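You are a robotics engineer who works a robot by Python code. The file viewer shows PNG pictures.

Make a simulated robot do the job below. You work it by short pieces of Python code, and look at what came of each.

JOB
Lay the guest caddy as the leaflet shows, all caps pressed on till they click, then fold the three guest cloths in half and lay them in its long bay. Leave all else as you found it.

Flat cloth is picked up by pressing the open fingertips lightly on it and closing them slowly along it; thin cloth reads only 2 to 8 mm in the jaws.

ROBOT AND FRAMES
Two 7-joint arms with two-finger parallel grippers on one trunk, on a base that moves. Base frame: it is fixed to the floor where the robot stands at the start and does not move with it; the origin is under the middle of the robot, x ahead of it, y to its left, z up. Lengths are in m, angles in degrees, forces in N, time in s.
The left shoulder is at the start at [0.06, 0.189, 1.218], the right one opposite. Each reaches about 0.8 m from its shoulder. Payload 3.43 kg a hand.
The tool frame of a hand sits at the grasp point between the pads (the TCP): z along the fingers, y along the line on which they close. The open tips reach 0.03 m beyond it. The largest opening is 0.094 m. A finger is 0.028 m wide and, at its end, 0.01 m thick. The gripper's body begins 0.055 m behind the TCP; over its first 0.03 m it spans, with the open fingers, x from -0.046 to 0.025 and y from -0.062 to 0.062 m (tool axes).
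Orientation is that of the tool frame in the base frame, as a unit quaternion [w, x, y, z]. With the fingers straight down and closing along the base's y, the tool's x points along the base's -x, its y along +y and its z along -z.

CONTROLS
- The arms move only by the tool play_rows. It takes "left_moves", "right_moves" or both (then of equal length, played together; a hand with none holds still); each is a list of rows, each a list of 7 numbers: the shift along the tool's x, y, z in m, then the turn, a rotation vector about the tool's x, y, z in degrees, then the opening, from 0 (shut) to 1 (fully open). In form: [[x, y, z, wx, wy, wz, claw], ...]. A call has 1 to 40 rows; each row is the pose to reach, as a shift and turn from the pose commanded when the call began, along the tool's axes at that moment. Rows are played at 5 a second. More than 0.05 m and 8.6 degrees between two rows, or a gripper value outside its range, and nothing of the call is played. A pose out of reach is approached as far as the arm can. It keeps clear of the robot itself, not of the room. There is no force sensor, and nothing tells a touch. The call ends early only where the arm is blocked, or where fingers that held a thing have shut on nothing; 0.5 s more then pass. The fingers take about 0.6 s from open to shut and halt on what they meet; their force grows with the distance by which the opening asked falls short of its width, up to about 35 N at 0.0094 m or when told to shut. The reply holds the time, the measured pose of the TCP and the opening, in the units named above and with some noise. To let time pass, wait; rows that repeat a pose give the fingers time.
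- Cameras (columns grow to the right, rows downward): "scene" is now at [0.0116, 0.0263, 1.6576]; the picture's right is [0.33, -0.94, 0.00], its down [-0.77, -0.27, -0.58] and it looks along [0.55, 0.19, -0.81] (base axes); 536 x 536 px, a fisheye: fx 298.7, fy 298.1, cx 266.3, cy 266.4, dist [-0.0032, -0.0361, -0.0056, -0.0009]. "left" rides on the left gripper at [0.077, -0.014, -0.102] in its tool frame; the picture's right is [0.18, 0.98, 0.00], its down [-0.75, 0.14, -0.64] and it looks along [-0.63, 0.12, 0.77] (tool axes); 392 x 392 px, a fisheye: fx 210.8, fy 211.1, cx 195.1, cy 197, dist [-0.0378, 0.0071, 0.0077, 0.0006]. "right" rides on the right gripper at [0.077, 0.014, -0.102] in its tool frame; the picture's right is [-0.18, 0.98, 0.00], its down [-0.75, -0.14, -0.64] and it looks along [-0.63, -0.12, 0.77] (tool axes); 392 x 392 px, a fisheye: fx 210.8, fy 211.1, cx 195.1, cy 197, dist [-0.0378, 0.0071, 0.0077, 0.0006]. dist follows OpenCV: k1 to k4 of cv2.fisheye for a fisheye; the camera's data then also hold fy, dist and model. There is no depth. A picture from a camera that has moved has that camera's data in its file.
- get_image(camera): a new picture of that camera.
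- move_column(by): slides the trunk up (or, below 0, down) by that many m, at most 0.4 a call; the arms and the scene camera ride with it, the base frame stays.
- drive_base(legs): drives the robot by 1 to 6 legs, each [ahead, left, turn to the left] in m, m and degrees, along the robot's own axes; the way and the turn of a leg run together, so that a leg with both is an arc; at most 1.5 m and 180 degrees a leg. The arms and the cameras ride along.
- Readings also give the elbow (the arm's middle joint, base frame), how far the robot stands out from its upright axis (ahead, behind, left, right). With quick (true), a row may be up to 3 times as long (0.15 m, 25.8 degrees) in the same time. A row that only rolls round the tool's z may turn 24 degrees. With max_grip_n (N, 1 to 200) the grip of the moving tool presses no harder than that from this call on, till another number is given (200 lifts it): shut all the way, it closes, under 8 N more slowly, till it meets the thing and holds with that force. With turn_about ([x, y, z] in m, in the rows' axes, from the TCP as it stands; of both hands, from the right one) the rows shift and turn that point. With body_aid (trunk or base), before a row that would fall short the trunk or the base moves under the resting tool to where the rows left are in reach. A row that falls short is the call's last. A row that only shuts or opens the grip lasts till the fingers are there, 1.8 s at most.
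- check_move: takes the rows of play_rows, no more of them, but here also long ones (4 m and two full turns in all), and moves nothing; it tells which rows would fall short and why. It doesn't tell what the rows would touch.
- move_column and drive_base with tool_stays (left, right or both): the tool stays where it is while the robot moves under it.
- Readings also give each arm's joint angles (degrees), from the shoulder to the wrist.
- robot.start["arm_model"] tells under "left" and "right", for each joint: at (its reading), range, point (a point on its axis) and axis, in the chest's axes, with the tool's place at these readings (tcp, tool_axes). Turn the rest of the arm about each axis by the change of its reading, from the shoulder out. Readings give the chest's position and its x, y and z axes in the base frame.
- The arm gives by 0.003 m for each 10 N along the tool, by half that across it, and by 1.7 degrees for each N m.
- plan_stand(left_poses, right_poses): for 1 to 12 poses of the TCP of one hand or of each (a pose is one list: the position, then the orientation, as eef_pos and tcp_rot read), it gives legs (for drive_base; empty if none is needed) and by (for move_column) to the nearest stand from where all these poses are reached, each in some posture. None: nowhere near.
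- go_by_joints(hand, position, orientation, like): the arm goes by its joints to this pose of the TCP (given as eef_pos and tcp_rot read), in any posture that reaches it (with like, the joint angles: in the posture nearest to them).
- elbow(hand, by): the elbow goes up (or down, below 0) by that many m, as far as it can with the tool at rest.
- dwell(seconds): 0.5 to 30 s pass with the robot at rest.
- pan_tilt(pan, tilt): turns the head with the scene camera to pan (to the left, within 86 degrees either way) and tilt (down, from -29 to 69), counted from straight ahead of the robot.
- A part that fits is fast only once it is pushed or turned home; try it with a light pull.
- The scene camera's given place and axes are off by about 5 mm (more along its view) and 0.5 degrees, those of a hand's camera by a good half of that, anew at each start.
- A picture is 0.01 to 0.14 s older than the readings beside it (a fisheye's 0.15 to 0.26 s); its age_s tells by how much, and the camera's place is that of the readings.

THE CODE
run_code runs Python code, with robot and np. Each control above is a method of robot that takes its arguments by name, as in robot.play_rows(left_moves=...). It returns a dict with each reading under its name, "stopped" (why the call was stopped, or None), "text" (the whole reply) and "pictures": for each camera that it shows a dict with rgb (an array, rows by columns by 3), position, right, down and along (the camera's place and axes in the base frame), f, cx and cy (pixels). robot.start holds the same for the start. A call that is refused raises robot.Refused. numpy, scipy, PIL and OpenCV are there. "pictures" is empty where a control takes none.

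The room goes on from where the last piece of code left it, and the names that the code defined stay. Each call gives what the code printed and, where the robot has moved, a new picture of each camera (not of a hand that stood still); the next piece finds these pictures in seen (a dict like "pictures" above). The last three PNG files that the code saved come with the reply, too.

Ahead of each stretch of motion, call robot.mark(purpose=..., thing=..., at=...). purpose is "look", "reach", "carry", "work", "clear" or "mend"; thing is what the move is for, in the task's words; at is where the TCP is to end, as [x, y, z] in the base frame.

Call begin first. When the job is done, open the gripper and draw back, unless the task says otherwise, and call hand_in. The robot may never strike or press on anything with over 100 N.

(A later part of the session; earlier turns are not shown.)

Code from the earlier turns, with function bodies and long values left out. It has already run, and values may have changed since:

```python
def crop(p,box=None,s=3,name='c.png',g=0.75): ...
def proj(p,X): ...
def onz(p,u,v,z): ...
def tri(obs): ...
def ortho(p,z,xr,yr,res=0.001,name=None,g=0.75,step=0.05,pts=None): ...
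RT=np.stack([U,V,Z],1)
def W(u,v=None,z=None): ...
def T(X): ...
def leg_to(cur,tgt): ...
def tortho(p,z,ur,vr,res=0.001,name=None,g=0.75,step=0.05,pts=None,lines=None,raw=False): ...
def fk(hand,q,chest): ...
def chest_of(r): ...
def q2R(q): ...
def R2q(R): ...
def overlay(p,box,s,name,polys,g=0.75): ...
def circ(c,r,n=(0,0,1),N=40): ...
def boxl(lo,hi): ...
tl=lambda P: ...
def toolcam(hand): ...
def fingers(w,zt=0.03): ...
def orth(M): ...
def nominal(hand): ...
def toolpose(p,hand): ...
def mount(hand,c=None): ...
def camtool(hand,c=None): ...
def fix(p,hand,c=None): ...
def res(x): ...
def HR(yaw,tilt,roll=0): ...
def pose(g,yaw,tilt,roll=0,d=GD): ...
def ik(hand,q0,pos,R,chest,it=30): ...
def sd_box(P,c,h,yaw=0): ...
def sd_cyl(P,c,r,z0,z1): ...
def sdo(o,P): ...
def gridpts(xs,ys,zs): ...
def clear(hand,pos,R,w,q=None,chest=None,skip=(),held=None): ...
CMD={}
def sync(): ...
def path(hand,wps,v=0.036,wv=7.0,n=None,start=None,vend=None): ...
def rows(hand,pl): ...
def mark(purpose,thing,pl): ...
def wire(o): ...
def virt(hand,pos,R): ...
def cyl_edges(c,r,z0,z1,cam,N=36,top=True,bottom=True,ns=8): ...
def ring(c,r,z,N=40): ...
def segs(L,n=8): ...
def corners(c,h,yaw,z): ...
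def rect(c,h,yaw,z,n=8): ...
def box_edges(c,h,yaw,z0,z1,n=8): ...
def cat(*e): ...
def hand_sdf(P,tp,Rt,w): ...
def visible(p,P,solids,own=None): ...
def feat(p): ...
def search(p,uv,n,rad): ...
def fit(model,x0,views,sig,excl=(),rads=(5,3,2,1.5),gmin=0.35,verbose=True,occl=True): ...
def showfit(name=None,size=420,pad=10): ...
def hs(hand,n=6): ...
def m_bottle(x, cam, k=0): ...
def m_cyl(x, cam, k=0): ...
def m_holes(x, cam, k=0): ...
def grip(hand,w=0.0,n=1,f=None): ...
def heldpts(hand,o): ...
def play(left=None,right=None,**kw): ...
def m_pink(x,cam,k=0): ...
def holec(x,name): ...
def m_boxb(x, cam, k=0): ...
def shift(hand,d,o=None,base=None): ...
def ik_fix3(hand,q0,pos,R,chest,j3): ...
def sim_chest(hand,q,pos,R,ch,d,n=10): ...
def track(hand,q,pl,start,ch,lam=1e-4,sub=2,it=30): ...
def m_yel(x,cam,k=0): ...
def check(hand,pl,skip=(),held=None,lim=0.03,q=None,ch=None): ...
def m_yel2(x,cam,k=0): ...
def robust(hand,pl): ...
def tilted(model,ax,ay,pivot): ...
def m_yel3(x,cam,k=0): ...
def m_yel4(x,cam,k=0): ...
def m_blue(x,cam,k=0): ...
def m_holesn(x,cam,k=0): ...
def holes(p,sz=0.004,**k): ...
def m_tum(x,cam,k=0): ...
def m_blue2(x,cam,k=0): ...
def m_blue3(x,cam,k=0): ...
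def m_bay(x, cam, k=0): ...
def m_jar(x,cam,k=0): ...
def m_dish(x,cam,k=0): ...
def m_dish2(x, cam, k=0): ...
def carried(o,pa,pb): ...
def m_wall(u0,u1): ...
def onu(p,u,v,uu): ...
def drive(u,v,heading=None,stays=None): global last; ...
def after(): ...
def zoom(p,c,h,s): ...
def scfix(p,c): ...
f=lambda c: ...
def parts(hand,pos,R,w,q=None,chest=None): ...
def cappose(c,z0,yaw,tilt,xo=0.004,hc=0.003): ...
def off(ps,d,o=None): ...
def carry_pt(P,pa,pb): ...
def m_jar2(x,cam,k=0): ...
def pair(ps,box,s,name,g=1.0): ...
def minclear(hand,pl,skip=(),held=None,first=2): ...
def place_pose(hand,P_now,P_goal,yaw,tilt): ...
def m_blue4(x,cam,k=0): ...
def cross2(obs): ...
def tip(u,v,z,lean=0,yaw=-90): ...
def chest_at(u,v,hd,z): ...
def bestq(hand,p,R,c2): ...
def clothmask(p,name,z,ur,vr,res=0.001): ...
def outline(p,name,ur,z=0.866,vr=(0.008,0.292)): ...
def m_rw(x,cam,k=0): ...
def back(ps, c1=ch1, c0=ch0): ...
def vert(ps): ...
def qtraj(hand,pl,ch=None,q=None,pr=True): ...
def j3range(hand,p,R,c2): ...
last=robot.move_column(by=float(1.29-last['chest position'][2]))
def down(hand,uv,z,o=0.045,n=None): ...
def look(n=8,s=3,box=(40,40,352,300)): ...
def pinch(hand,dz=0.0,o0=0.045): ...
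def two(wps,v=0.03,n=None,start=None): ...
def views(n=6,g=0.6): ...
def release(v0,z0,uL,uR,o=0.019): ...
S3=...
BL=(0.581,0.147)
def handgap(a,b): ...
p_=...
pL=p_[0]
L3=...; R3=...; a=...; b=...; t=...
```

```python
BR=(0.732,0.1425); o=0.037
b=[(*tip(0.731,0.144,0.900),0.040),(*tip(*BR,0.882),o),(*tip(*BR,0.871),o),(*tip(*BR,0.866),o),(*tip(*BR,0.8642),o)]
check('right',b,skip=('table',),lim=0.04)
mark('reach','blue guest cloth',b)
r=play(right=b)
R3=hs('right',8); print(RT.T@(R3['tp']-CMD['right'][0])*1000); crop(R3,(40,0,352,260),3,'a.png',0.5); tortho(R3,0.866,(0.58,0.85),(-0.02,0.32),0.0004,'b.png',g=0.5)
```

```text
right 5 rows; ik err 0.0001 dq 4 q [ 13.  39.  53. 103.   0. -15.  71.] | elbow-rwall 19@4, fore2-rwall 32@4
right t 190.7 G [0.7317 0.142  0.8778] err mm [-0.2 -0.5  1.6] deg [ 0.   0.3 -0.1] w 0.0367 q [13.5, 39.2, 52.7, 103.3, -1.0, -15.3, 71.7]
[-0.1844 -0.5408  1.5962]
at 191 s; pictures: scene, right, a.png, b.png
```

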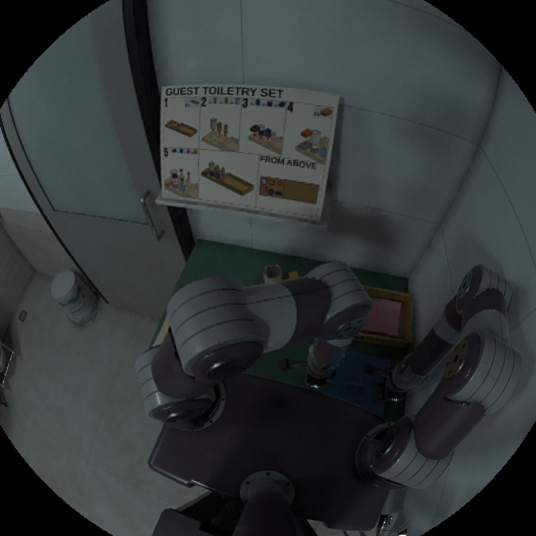

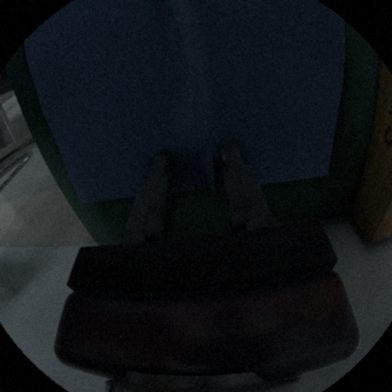

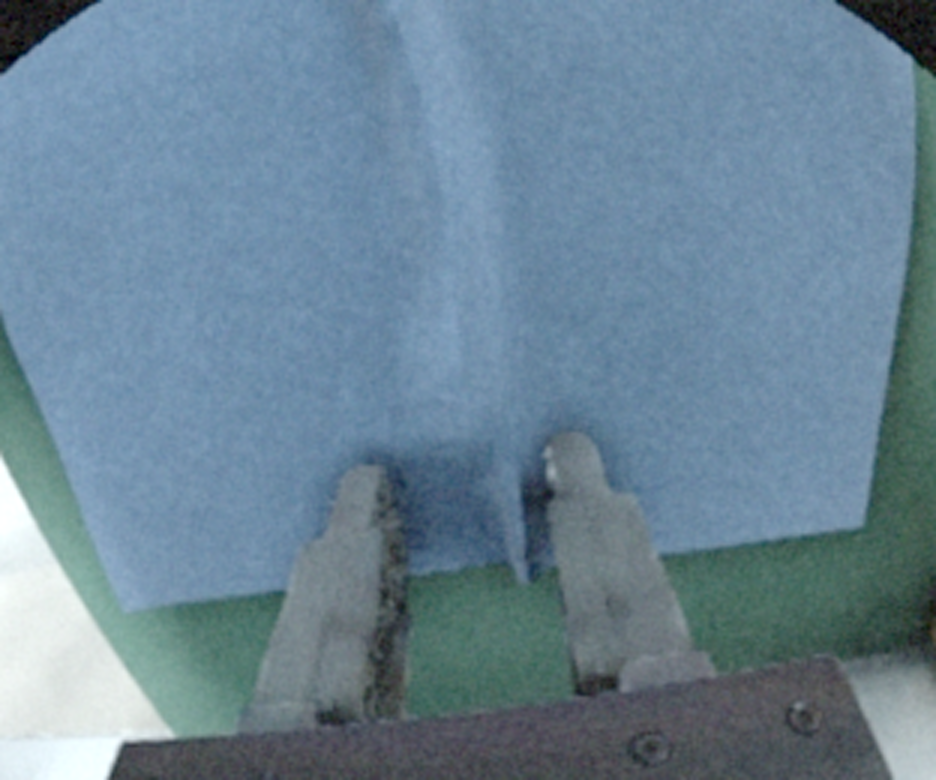

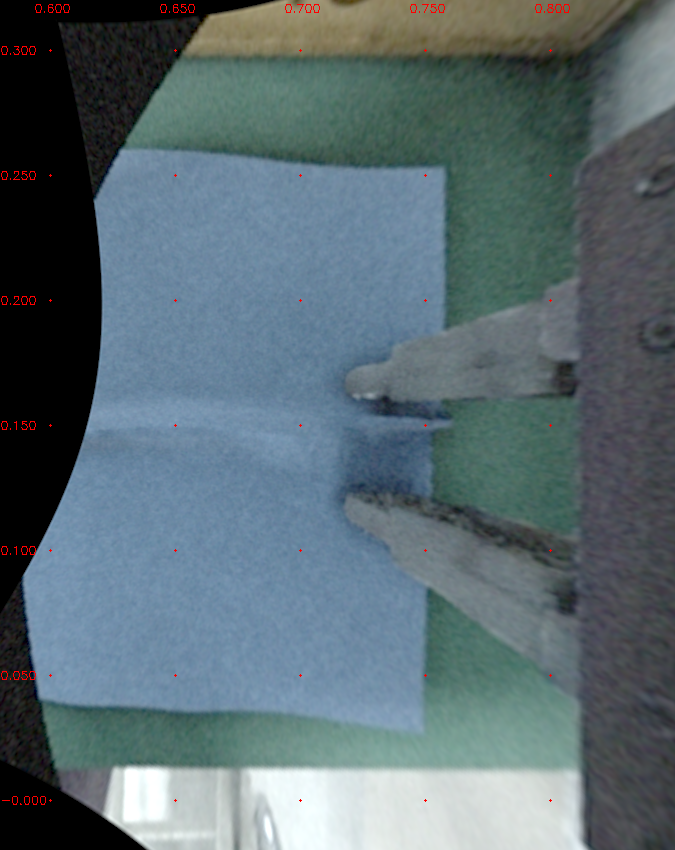

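```python
b=pinch('right',0.0,0.037-0.002)
print([round(x[2],4) for x in b])
mark('work','blue guest cloth',b)
r=play(right=b)
R3=hs('right',8); crop(R3,(40,0,352,260),3,'a.png',0.5); tortho(R3,0.866,(0.58,0.85),(-0.02,0.32),0.0004,'b.png',g=0.5)
L3=hs('left',6); tortho(L3,0.866,(0.42,0.70),(-0.02,0.32),0.0005,'s.png',g=0.6)
```

```text
[0.03, 0.0248, 0.0196, 0.0144, 0.0, 0.0]
right t 197.5 G [0.7316 0.1436 0.8783] err mm [-0.3  1.   2.1] deg [0.3 0.3 0.1] w 0.0074 q [13.5, 39.0, 52.7, 103.4, -1.4, -15.4, 71.8]
at 198 s; pictures: scene, right, a.png, b.png, s.png
```

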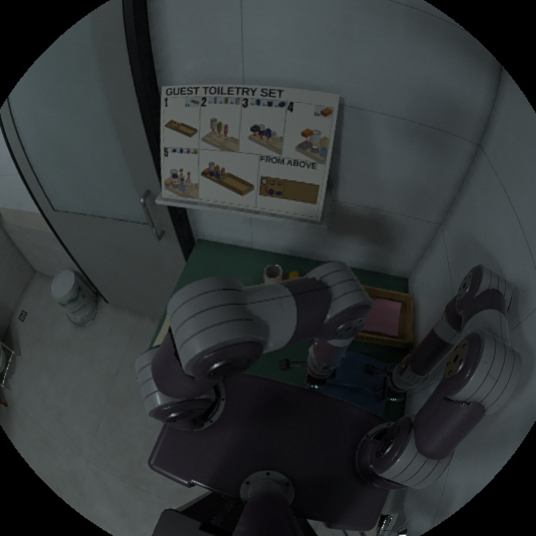

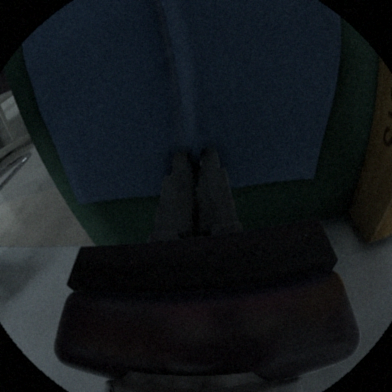

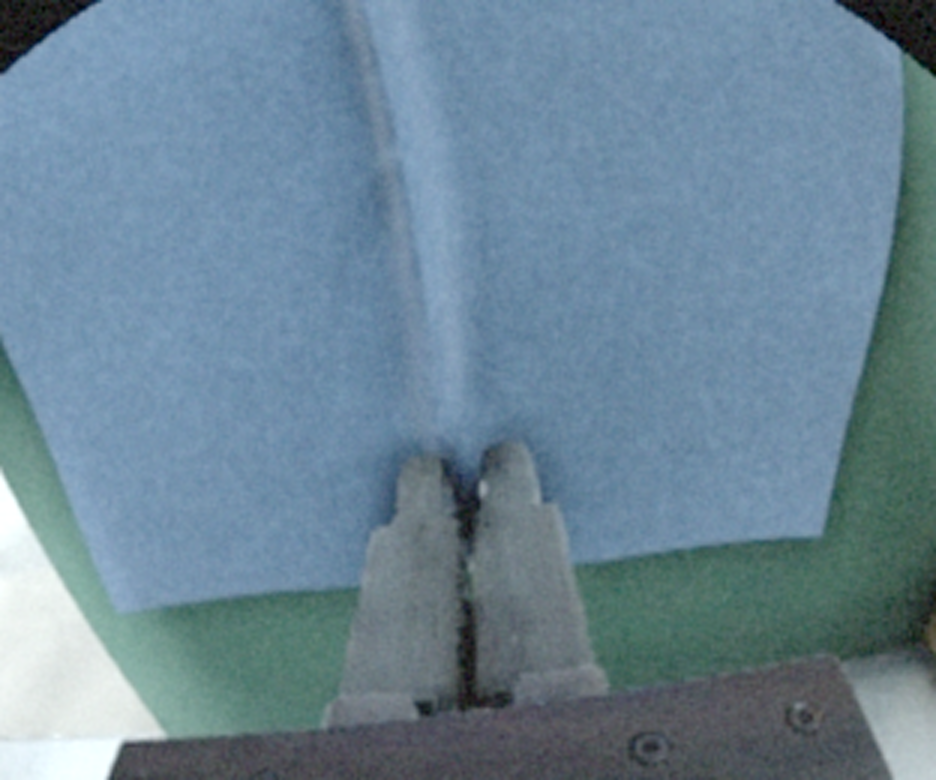

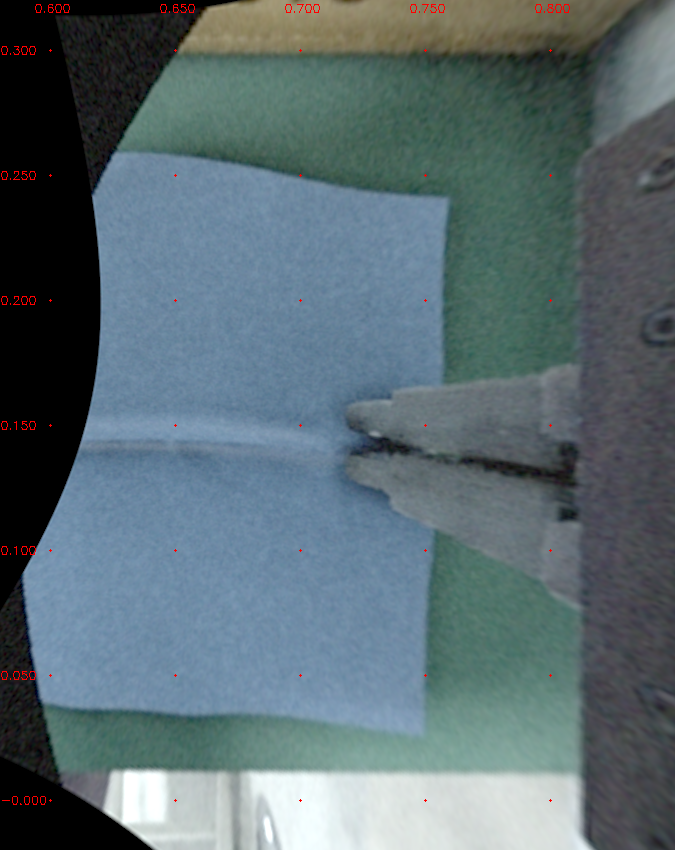

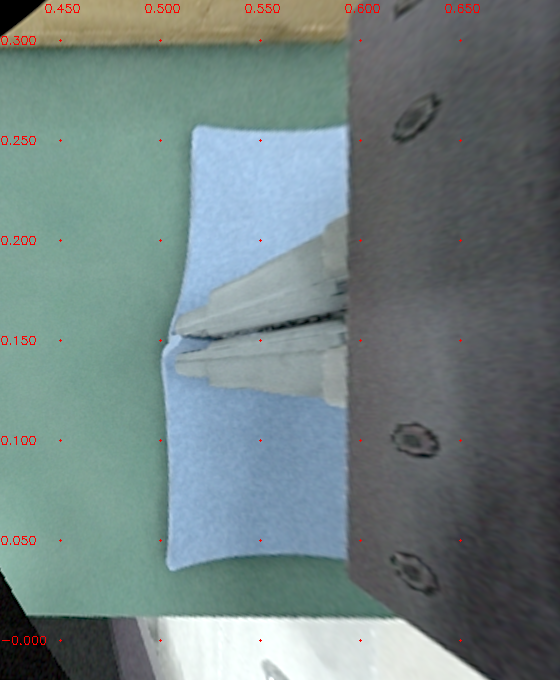

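```python
u=0.732
b=[(*tip(u,0.1415,0.867,1),0.016),(*tip(u,0.137,0.869,2),0.029),(*tip(u,0.135,0.869,3),0.029),(*tip(u,0.135,0.866,3),0.029),(*tip(u,0.135,0.8648,3),0.029),
   (*tip(u,0.1372,0.8646,3),0.024),(*tip(u,0.1397,0.8645,3),0.019),(*tip(u,0.1422,0.8644,3),0.014),(*tip(u,0.145,0.8643,3),0.0),(*tip(u,0.145,0.8643,3),0.0)]
check('right',b,skip=('table',),lim=0.04)
t=robot.check_move(right_moves=rows('right',b))['text']; print(t)
if 'every row' in t:
    mark('mend','blue guest cloth',b)
    r=play(right=b)
    R3=hs('right',8); crop(R3,(40,0,352,260),3,'a.png',0.5); tortho(R3,0.866,(0.58,0.85),(-0.02,0.32),0.0004,'b.png',g=0.5)
```

```text
right 10 rows; ik err 0.0002 dq 2 q [ 14.  39.  54. 104.  -3. -20.  73.] | elbow-rwall 14@4, fore2-rwall 27@4
every row is in reach
right t 199.6 G [0.7312 0.1421 0.8781] err mm [-0.9 -2.3  1.9] deg [-0.1 -0.1  0. ] w 0.0063 q [13.9, 38.4, 54.4, 104.1, -2.5, -19.8, 72.6]
at 200 s; pictures: scene, a.png, b.png
```

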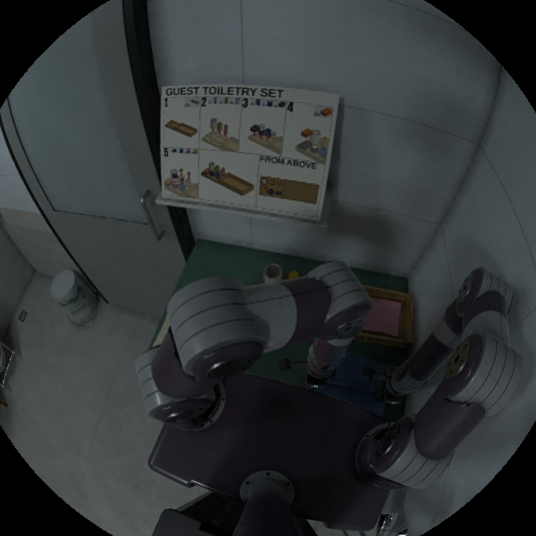

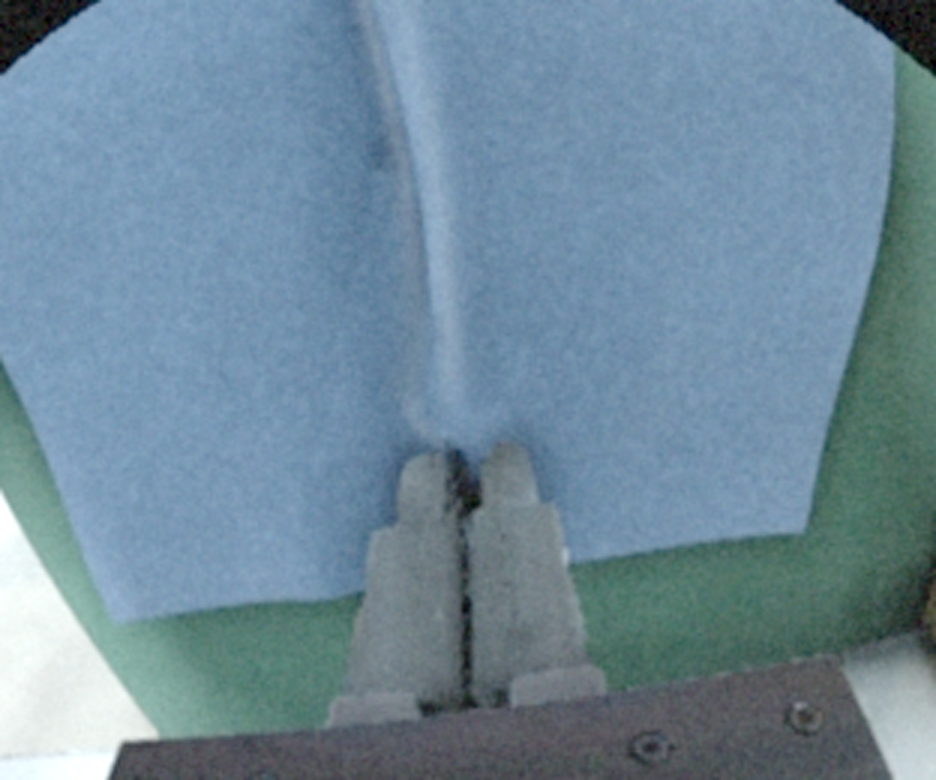

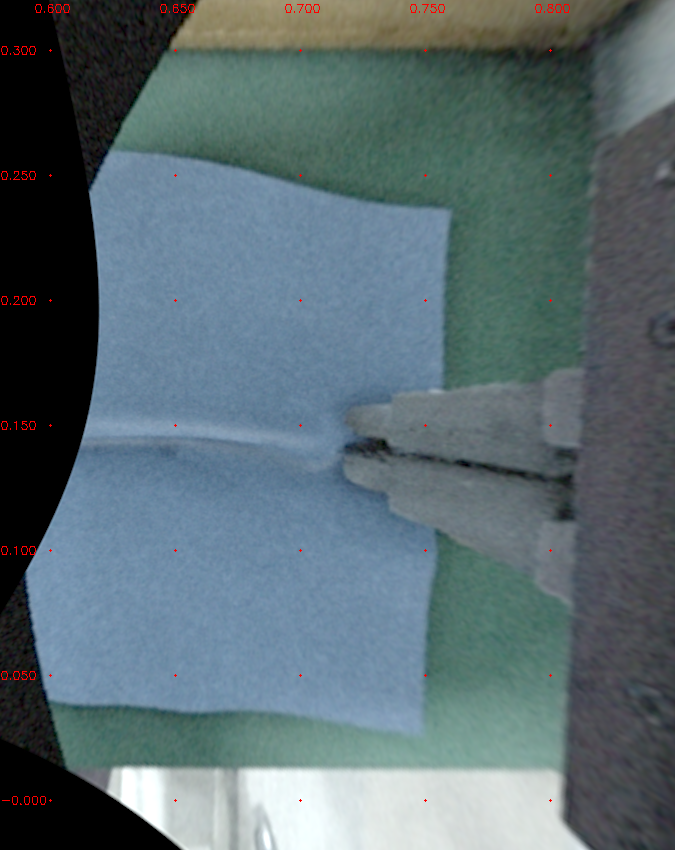

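```python
u=0.732
b=[(*tip(u,0.1405+o/2,0.8645,l),o) for o,l in((0.0135,1.5),(0.019,0),(0.025,0),(0.031,0),(0.037,0),(0.043,0),(0.047,0))]
b+=[(*tip(u,0.164,0.8645),0.047),(*tip(u,0.164,0.872),0.047),(*tip(u,0.160,0.880),0.047)]
check('right',b,skip=('table',),lim=0.04)
t=robot.check_move(right_moves=rows('right',b))['text']; print(t)
if 'every row' in t:
    mark('mend','blue guest cloth',b)
    r=play(right=b)
    R3=hs('right',8); crop(R3,(40,0,352,260),3,'a.png',0.5); tortho(R3,0.866,(0.58,0.85),(-0.02,0.32),0.0004,'b.png',g=0.5)
    L3=hs('left',6); tortho(L3,0.866,(0.42,0.70),(-0.02,0.32),0.0005,'s.png',g=0.6)
```

```text
right 10 rows; ik err 0.0001 dq 3 q [ 11.  37.  50. 104.   1. -11.  72.] | elbow-rwall 19@0, fore2-rwall 32@0
every row is in reach
right t 202.2 G [0.7319 0.1597 0.892 ] err mm [-0.1 -0.3  0. ] deg [ 0.1  0.2 -0. ] w 0.0466 q [12.0, 36.8, 50.7, 103.8, -0.9, -11.5, 73.0]
at 202 s; pictures: scene, right, a.png, b.png, s.png
```

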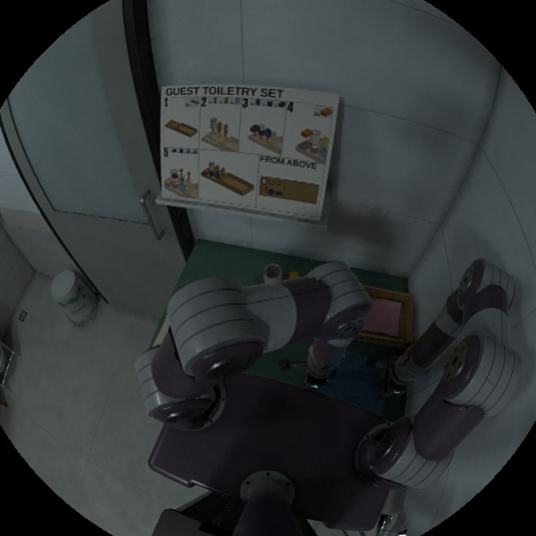

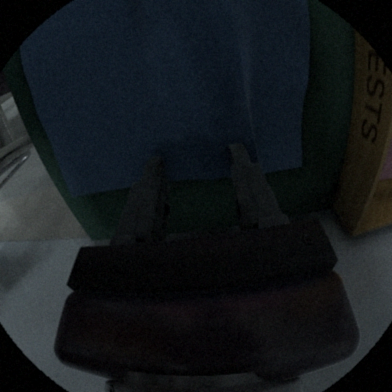

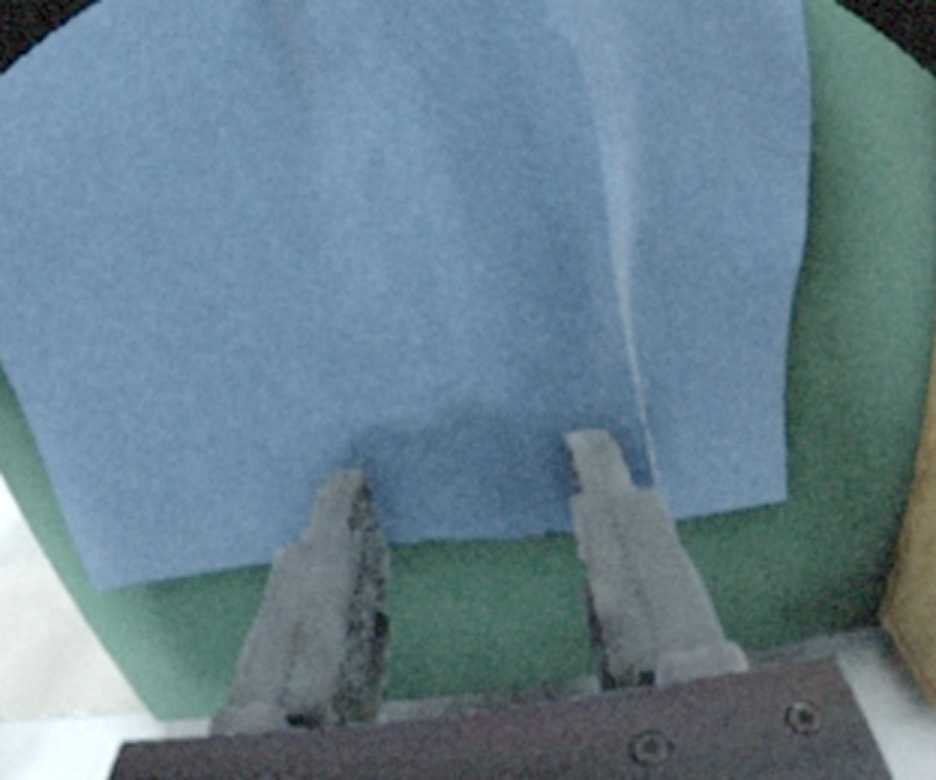

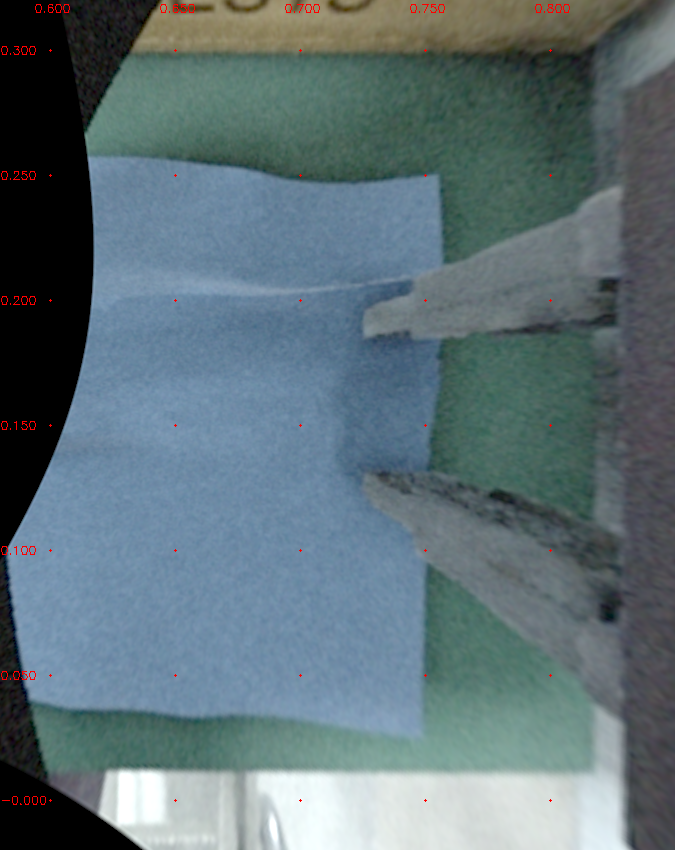

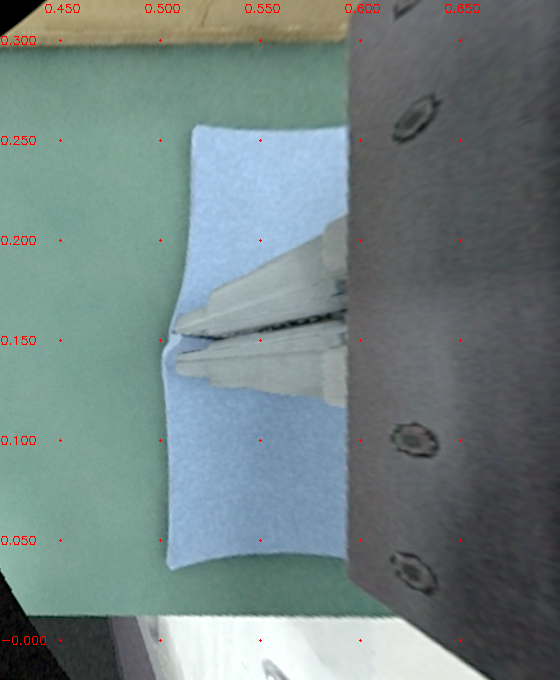

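```python
u=0.732; v=0.1525
b=[(*tip(u,0.155,0.874),0.045),(*tip(u,v,0.868),0.045),(*tip(u,v,0.8642),0.045),(*tip(u,v,0.8642),0.045)]
b+=[(*tip(u,v,0.8642),o) for o in(0.04,0.0348,0.0296,0.0244,0.0192,0.014,0,0)]
mark('work','blue guest cloth',b)
r=play(right=b)
R3=hs('right',8); crop(R3,(40,0,352,260),3,'a.png',0.5); tortho(R3,0.866,(0.58,0.85),(-0.02,0.32),0.0004,'b.png',g=0.5)
```

```text
right t 210.8 G [0.7318 0.1522 0.8777] err mm [-0.2 -0.3  1.5] deg [-0.2  0.2 -0.1] w 0.0067 q [12.6, 39.4, 51.8, 102.0, -0.6, -13.2, 72.2]
at 211 s; pictures: scene, right, a.png, b.png
```

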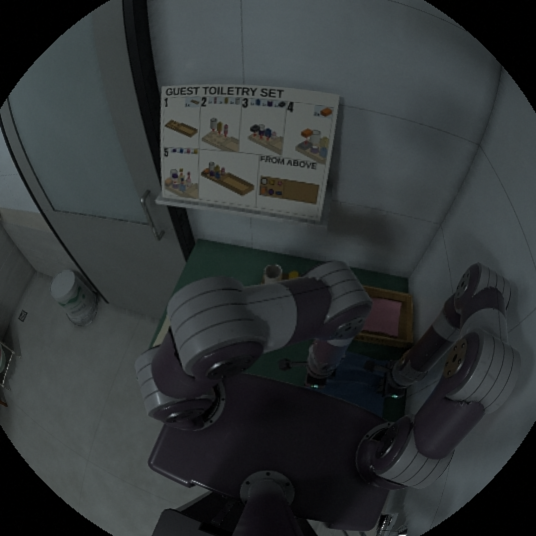

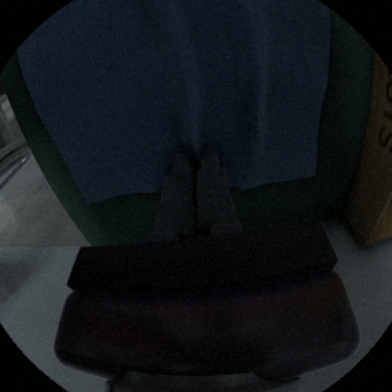

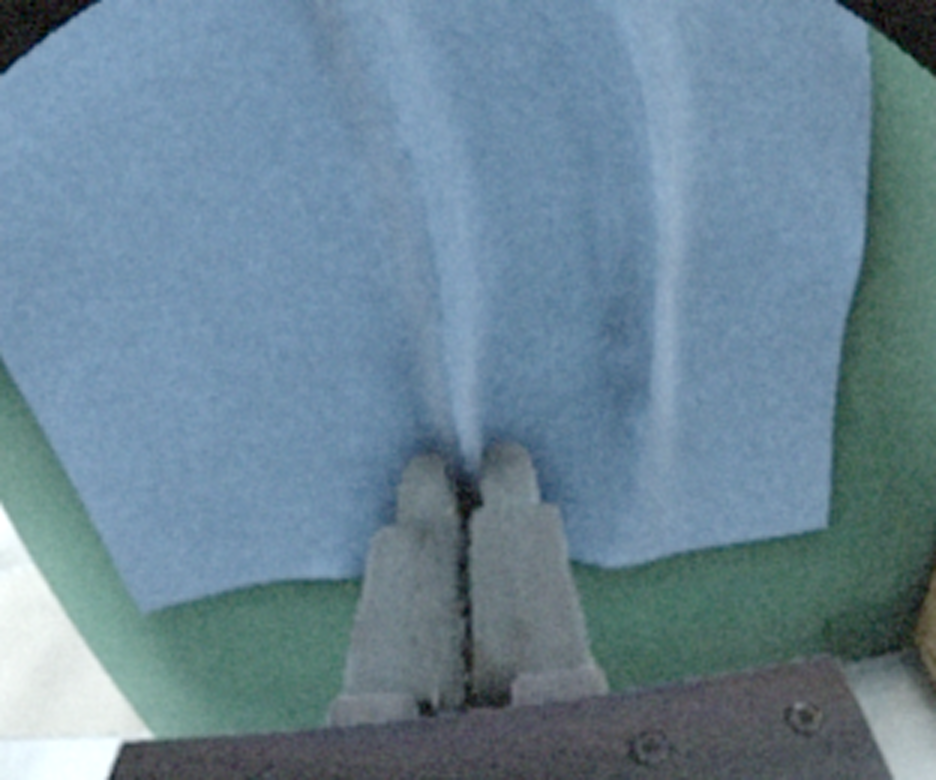

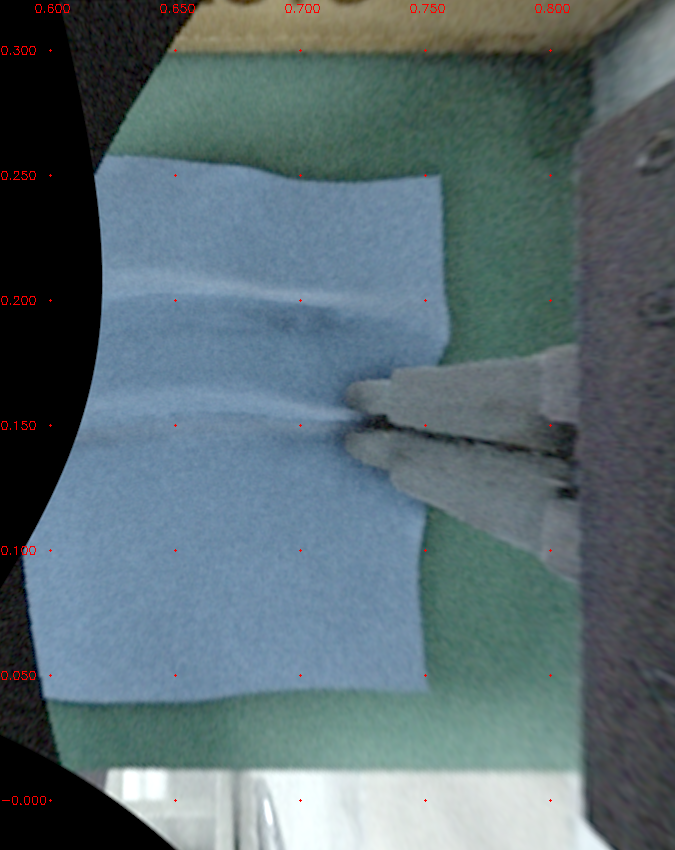

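```python
D=0.211; uL=0.548
lift=[(0.521,0.147,0.732,0.1525,0.90,0,0),(0.523,0.152,0.734,0.156,0.965,0,0),(0.535,0.185,0.746,0.186,1.002,0,0),(uL,0.245,uL+D,0.245,1.005,0,0)]
a1,b1=two(lift,v=0.024)
check('left',a1,skip=('table',),lim=0.04); check('right',b1,skip=('table',),lim=0.04)
t=robot.check_move(left_moves=rows('left',a1),right_moves=rows('right',b1))['text']; print(t)
if 'every row' in t:
    mark('work','blue guest cloth',a1)
    r=play(left=a1,right=b1)
    L2,R2,S2=views()
```

```text
left 10 rows; ik err 0.0002 dq 5 q [-38.  22.  46.  84.   0.  28. -46.] | 
right 10 rows; ik err 0.0002 dq 5 q [ 11.  25.  32. 108.  -0.  16.  73.] | body-rwall 20@9, elbow-rwall 22@0, wrist-rwall 24@9, fore-rwall 32@9, fore2-rwall 34@9
every row is in reach
left t 213.3 G [0.5473 0.2439 1.017 ] err mm [-0.6 -1.1  0. ] deg [-0.2  0.  -0. ] w 0.0067 q [-38.1, 22.2, 44.9, 85.0, 0.1, 28.0, -46.1]
right t 213.3 G [0.7585 0.2444 1.0181] err mm [-0.5 -0.6  1.1] deg [-0.  -0.  -0.1] w 0.0043 q [11.7, 23.3, 33.8, 106.4, -0.2, 16.4, 72.7]
at 215 s; pictures: scene, right, left, a.png, b.png, s.png
```

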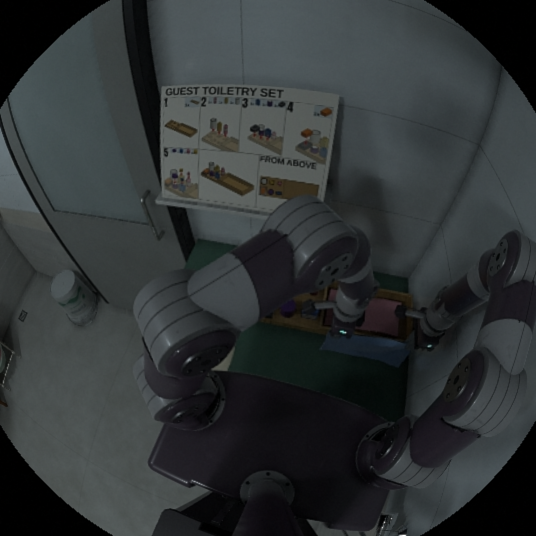

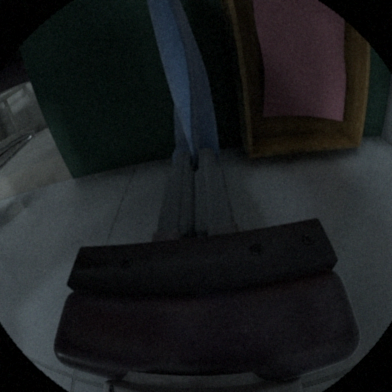

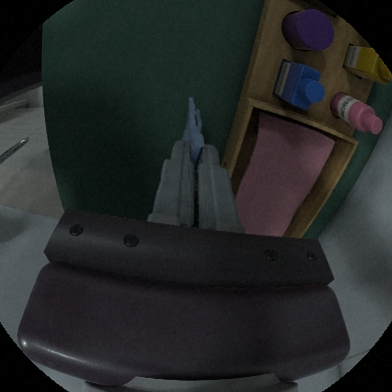

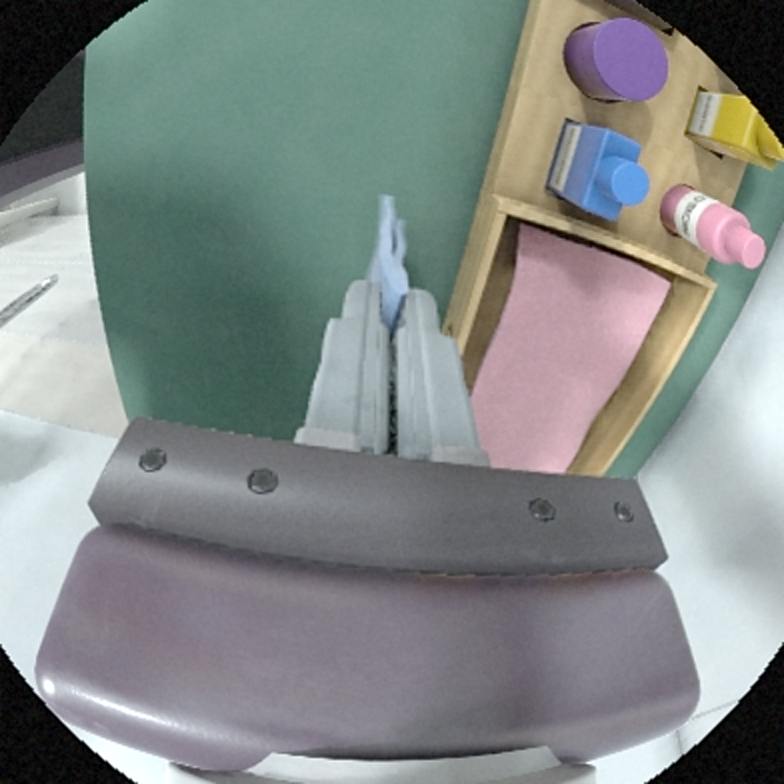

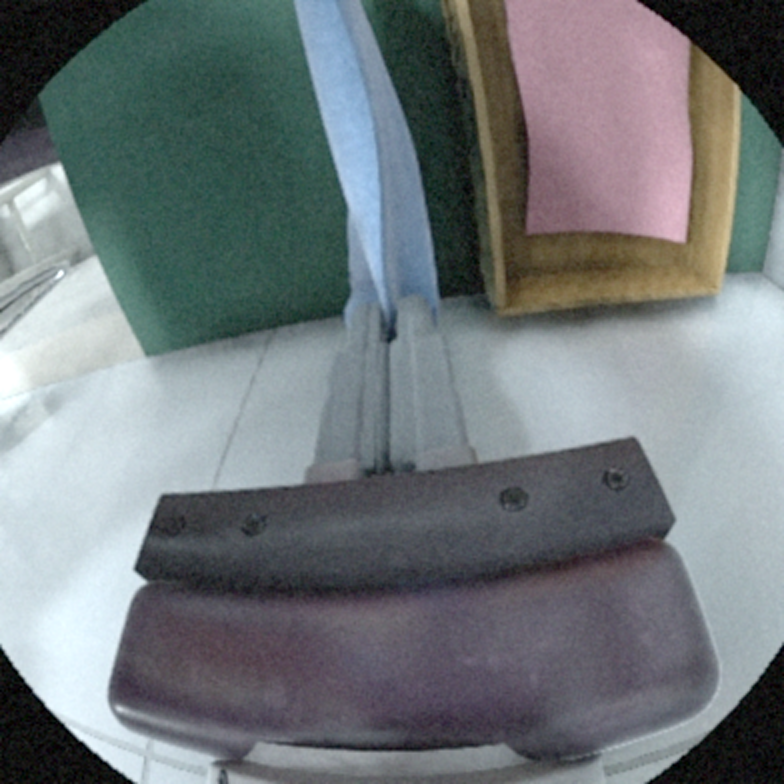

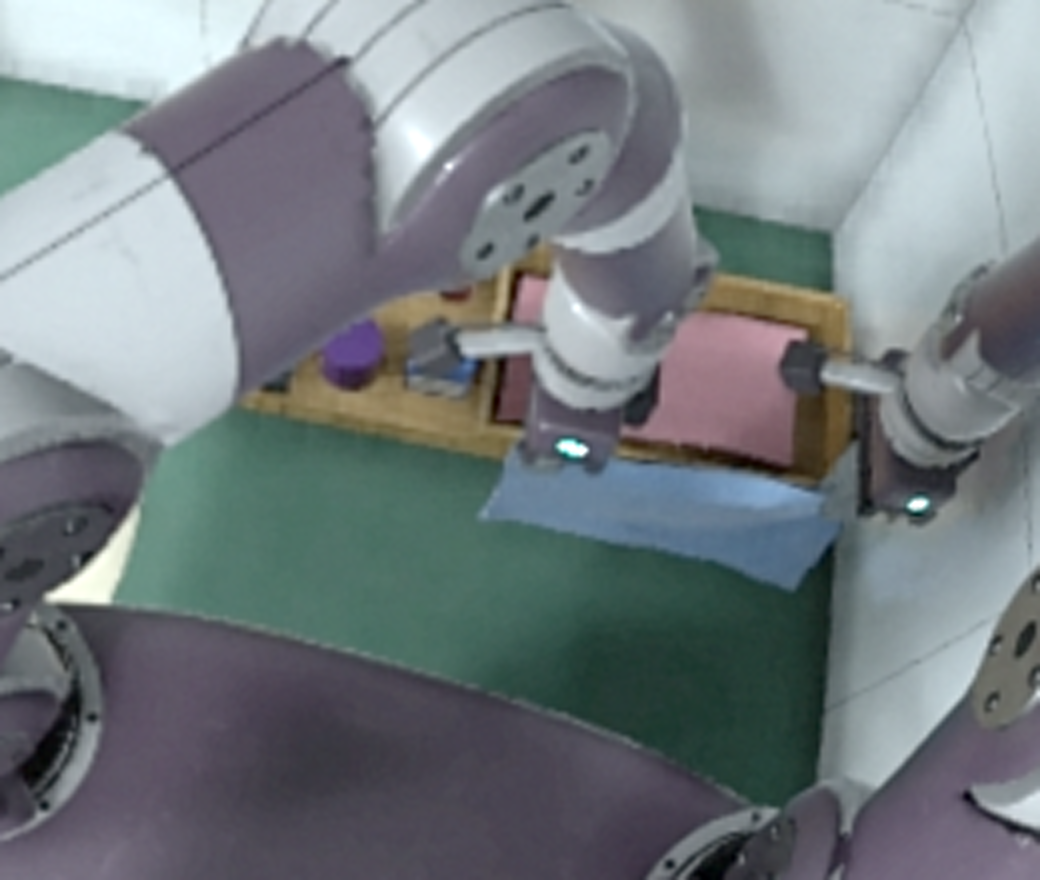

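```python
X,e=tri([(L2,386/2,196/2),(S2,200+481/4,220+518/4)]); print(T(X),e)
z=T(X)[2]; print(T(onz(L2,np.array(403/2),np.array(219/2),z)),T(onz(S2,np.array(200+794/4),np.array(220+590/4),z)))
crop(L2,(160,80,240,180),9,'a.png',0.6)
uL=0.548
lay=[(uL,0.31,uL+D,0.31,0.99,0,0),(uL,0.375,uL+D,0.375,0.963,0,0),(uL,0.417,uL+D,0.417,0.928,0,0),(uL,0.435,uL+D,0.435,0.895,0,0)]
a2,b2=two(lay,v=0.019)
check('left',a2,skip=('table',),lim=0.04); check('right',b2,skip=('table',),lim=0.04)
t=robot.check_move(left_moves=rows('left',a2),right_moves=rows('right',b2))['text']; print(t)
```

```text
[0.5306 0.2405 0.8785] [array([-0.1, -0.6]), array([ 0.2, -0. ])]
[0.5444 0.2539 0.8785] [0.7859 0.2227 0.8785]
left 14 rows; ik err 0.0002 dq 5 q [-24.  73.  21.  38.   0.  47. -61.] | finger-block 16@13, finger-bayL 17@12, fore-ledge 24@13, finger-bayB 24@13, fore2-ledge 37@13, body-pneck 39@13
right 14 rows; ik err 0.0002 dq 5 q [ 5. 71. 15. 55. -0. 40. 79.] | body-rwall 20@0, elbow-rwall 24@0, wrist-rwall 24@0, finger-bayB 24@13, fore-rwall 32@1, fore2-rwall 35@0
every row is in reach
at 215 s; pictures: scene, a.png
```

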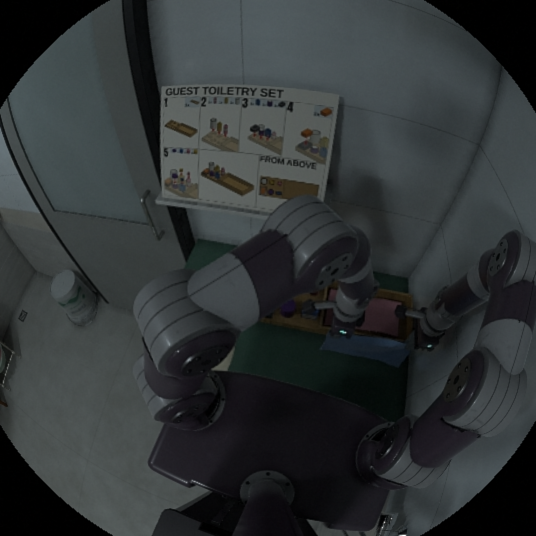

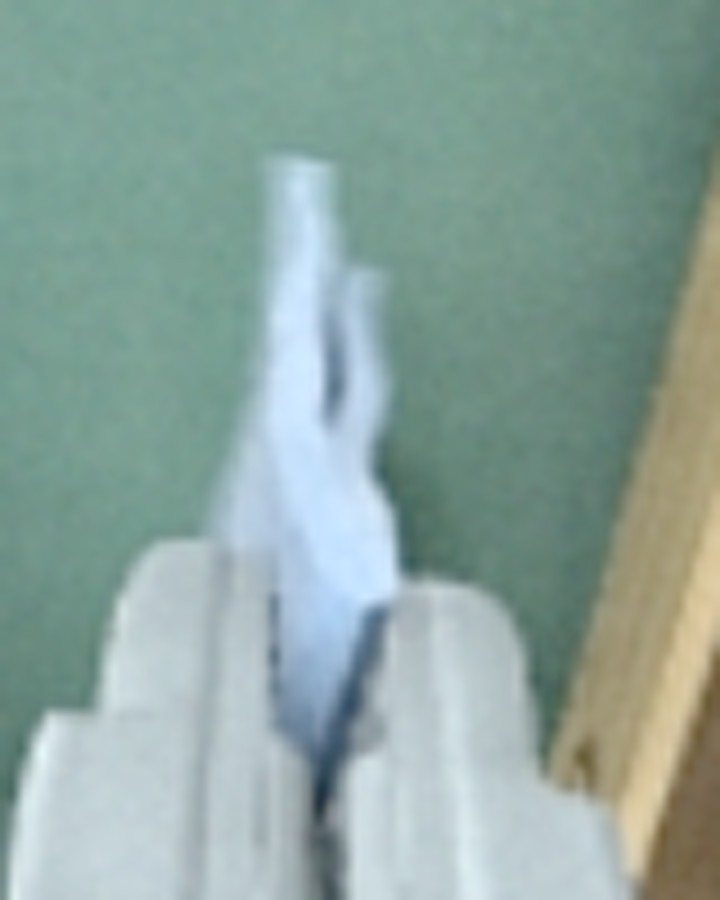

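```python
lay=[(uL,0.31,uL+D,0.31,0.993,0,0),(uL,0.377,uL+D,0.377,0.966,0,0),(uL,0.42,uL+D,0.42,0.93,0,0),(uL,0.438,uL+D,0.438,0.895,0,0)]
a2,b2=two(lay,v=0.019)
t=robot.check_move(left_moves=rows('left',a2),right_moves=rows('right',b2))['text']; print(t)
if 'every row' in t:
    mark('carry','blue guest cloth',a2)
    r=play(left=a2,right=b2)
    L3,R3,S3=views()
```

```text
every row is in reach
left t 218.0 G [0.5476 0.438  0.9075] err mm [-0.5 -0.   0.5] deg [ 0.2 -0.2 -0.1] w 0.0045 q [-23.5, 73.0, 20.5, 39.0, 0.0, 47.1, -60.7]
right t 218.0 G [0.7587 0.4375 0.908 ] err mm [-0.3 -0.5  1. ] deg [-0.  -0.  -0.1] w 0.0043 q [5.2, 70.8, 15.0, 54.2, -0.1, 39.9, 79.1]
at 218 s; pictures: scene, right, left, a.png, b.png, s.png
```

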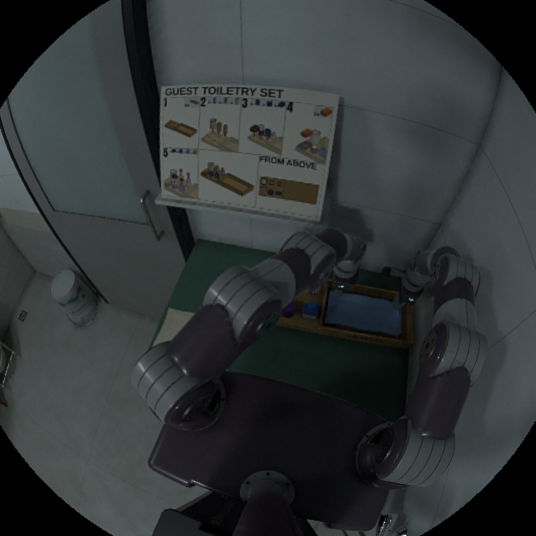

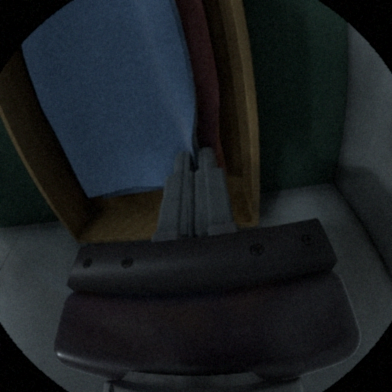

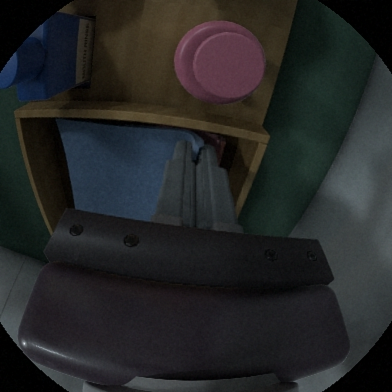

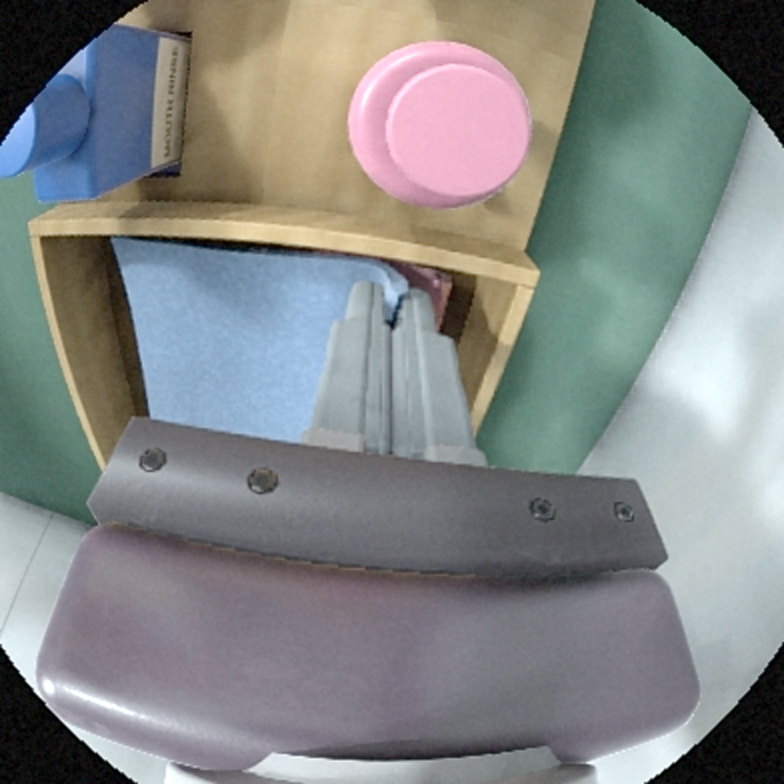

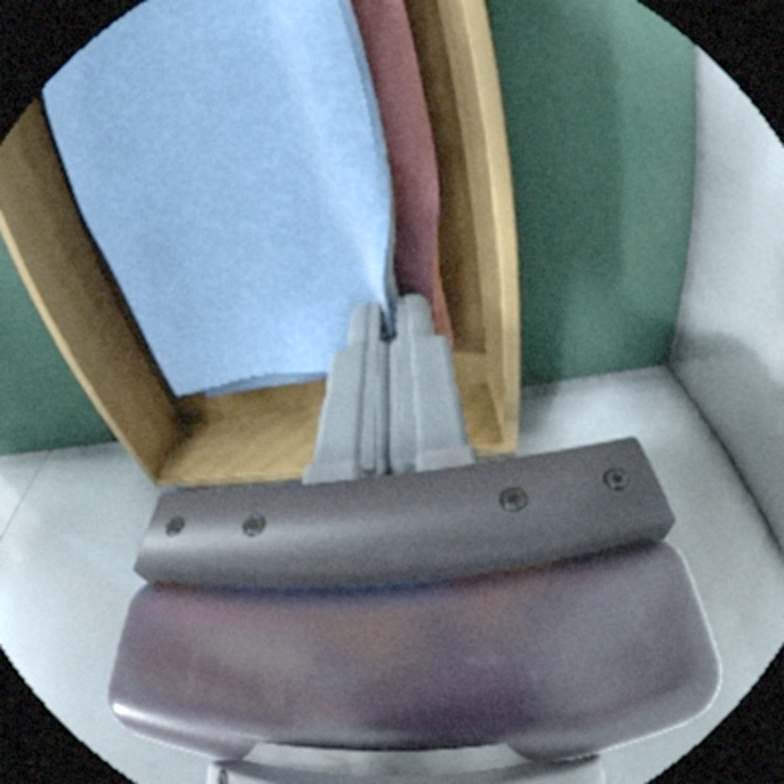

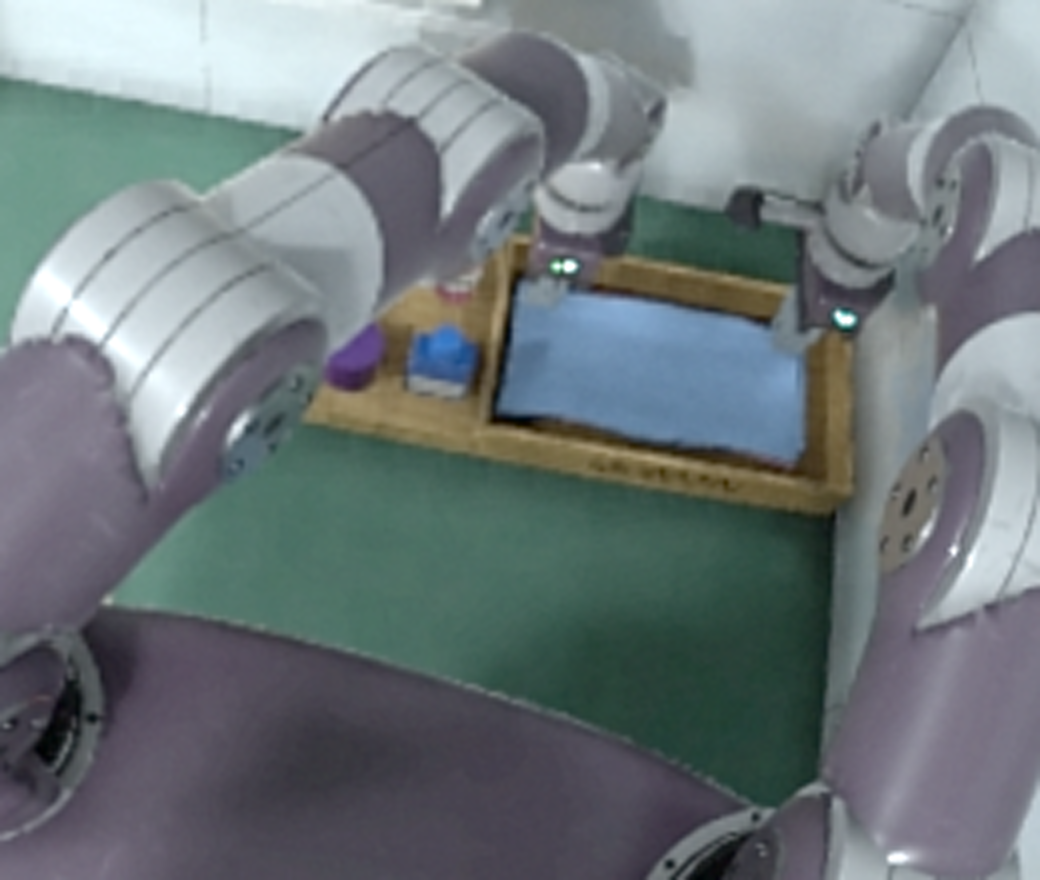

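```python
a3,b3=release(0.438,0.895,uL,uL+D)
CL=(0.044,0.142); CR=(0.253,0.142)
a4,b4=two([(uL,0.41,uL+D-0.003,0.41,0.957,0,0.027),(uL-0.006,0.31,uL+D-0.012,0.31,0.972,0,0.04),(0.47,0.225,0.675,0.225,0.97,0,0.045),(0.27,0.185,0.478,0.185,0.955,0,0.045),(CL[0]+0.012,CL[1]+0.003,CR[0]+0.012,CR[1]+0.003,0.93,0,0.045),(*CL,*CR,0.915,0,0.045)],v=0.036,start=(a3[-1],b3[-1]))
a=a3+a4;b=b3+b4
check('left',a,skip=('table',),lim=0.04); check('right',b,skip=('table',),lim=0.04); print(handgap(a,b).min())
qa=qtraj('left',a,pr=False); qb=qtraj('right',b,pr=False); ch=chest_of(last)
def armgap(qa,qb,ch):
    out=[]
    for q1,q2 in zip(qa,qb):
        P1=fk('left',q1,ch); P2=fk('right',q2,ch)
        A=np.concatenate([np.linspace(x,y,8) for x,y in zip(P1[0][:-1],P1[0][1:])]); B=np.concatenate([np.linspace(x,y,8) for x,y in zip(P2[0][:-1],P2[0][1:])])
        out.append(np.linalg.norm(A[:,None]-B[None],axis=2).min())
    return np.round(out,3)
print(armgap(qa,qb,ch)); print(np.round(qa[-1]),np.round(qb[-1]))
t=robot.check_move(left_moves=rows('left',a),right_moves=rows('right',b))['text']; print(t)
a5=path('left',[(*tip(*CL,0.864),0.045)],n=4,start=a[-1]); b5=path('right',[(*tip(*CR,0.864),0.045)],n=4,start=b[-1])
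print(robot.check_move(left_moves=rows('left',a+a5),right_moves=rows('right',b+b5))['text'])
```

```text
left 26 rows; ik err 0.0002 dq 10 q [  61.   39.   36.  106.  -29.   -0. -116.] | finger-bayB 12@2, finger-bayL 17@0, finger-block 17@0, fore-ledge 20@3, fore2-ledge 35@0, wrist-ledge 38@6
right 26 rows; ik err 0.0001 dq 9 q [-69.  56.  25.  69.  -0.  30. 153.] | finger-bayB 12@2, body-rwall 20@0, wrist-rwall 24@2, elbow-rwall 30@0, fore-rwall 32@1
0.058
[0.209 0.209 0.209 0.209 0.209 0.208 0.206 0.205 0.205 0.205 0.205 0.206 0.206 0.207 0.207 0.207 0.207 0.208 0.208 0.208 0.208 0.185 0.164 0.148 0.135 0.132]
[  61.   39.   36.  106.  -29.   -0. -116.] [-69.  56.  25.  69.  -0.  30. 153.]
every row is in reach
every row is in reach
at 218 s; pictures: scene
```

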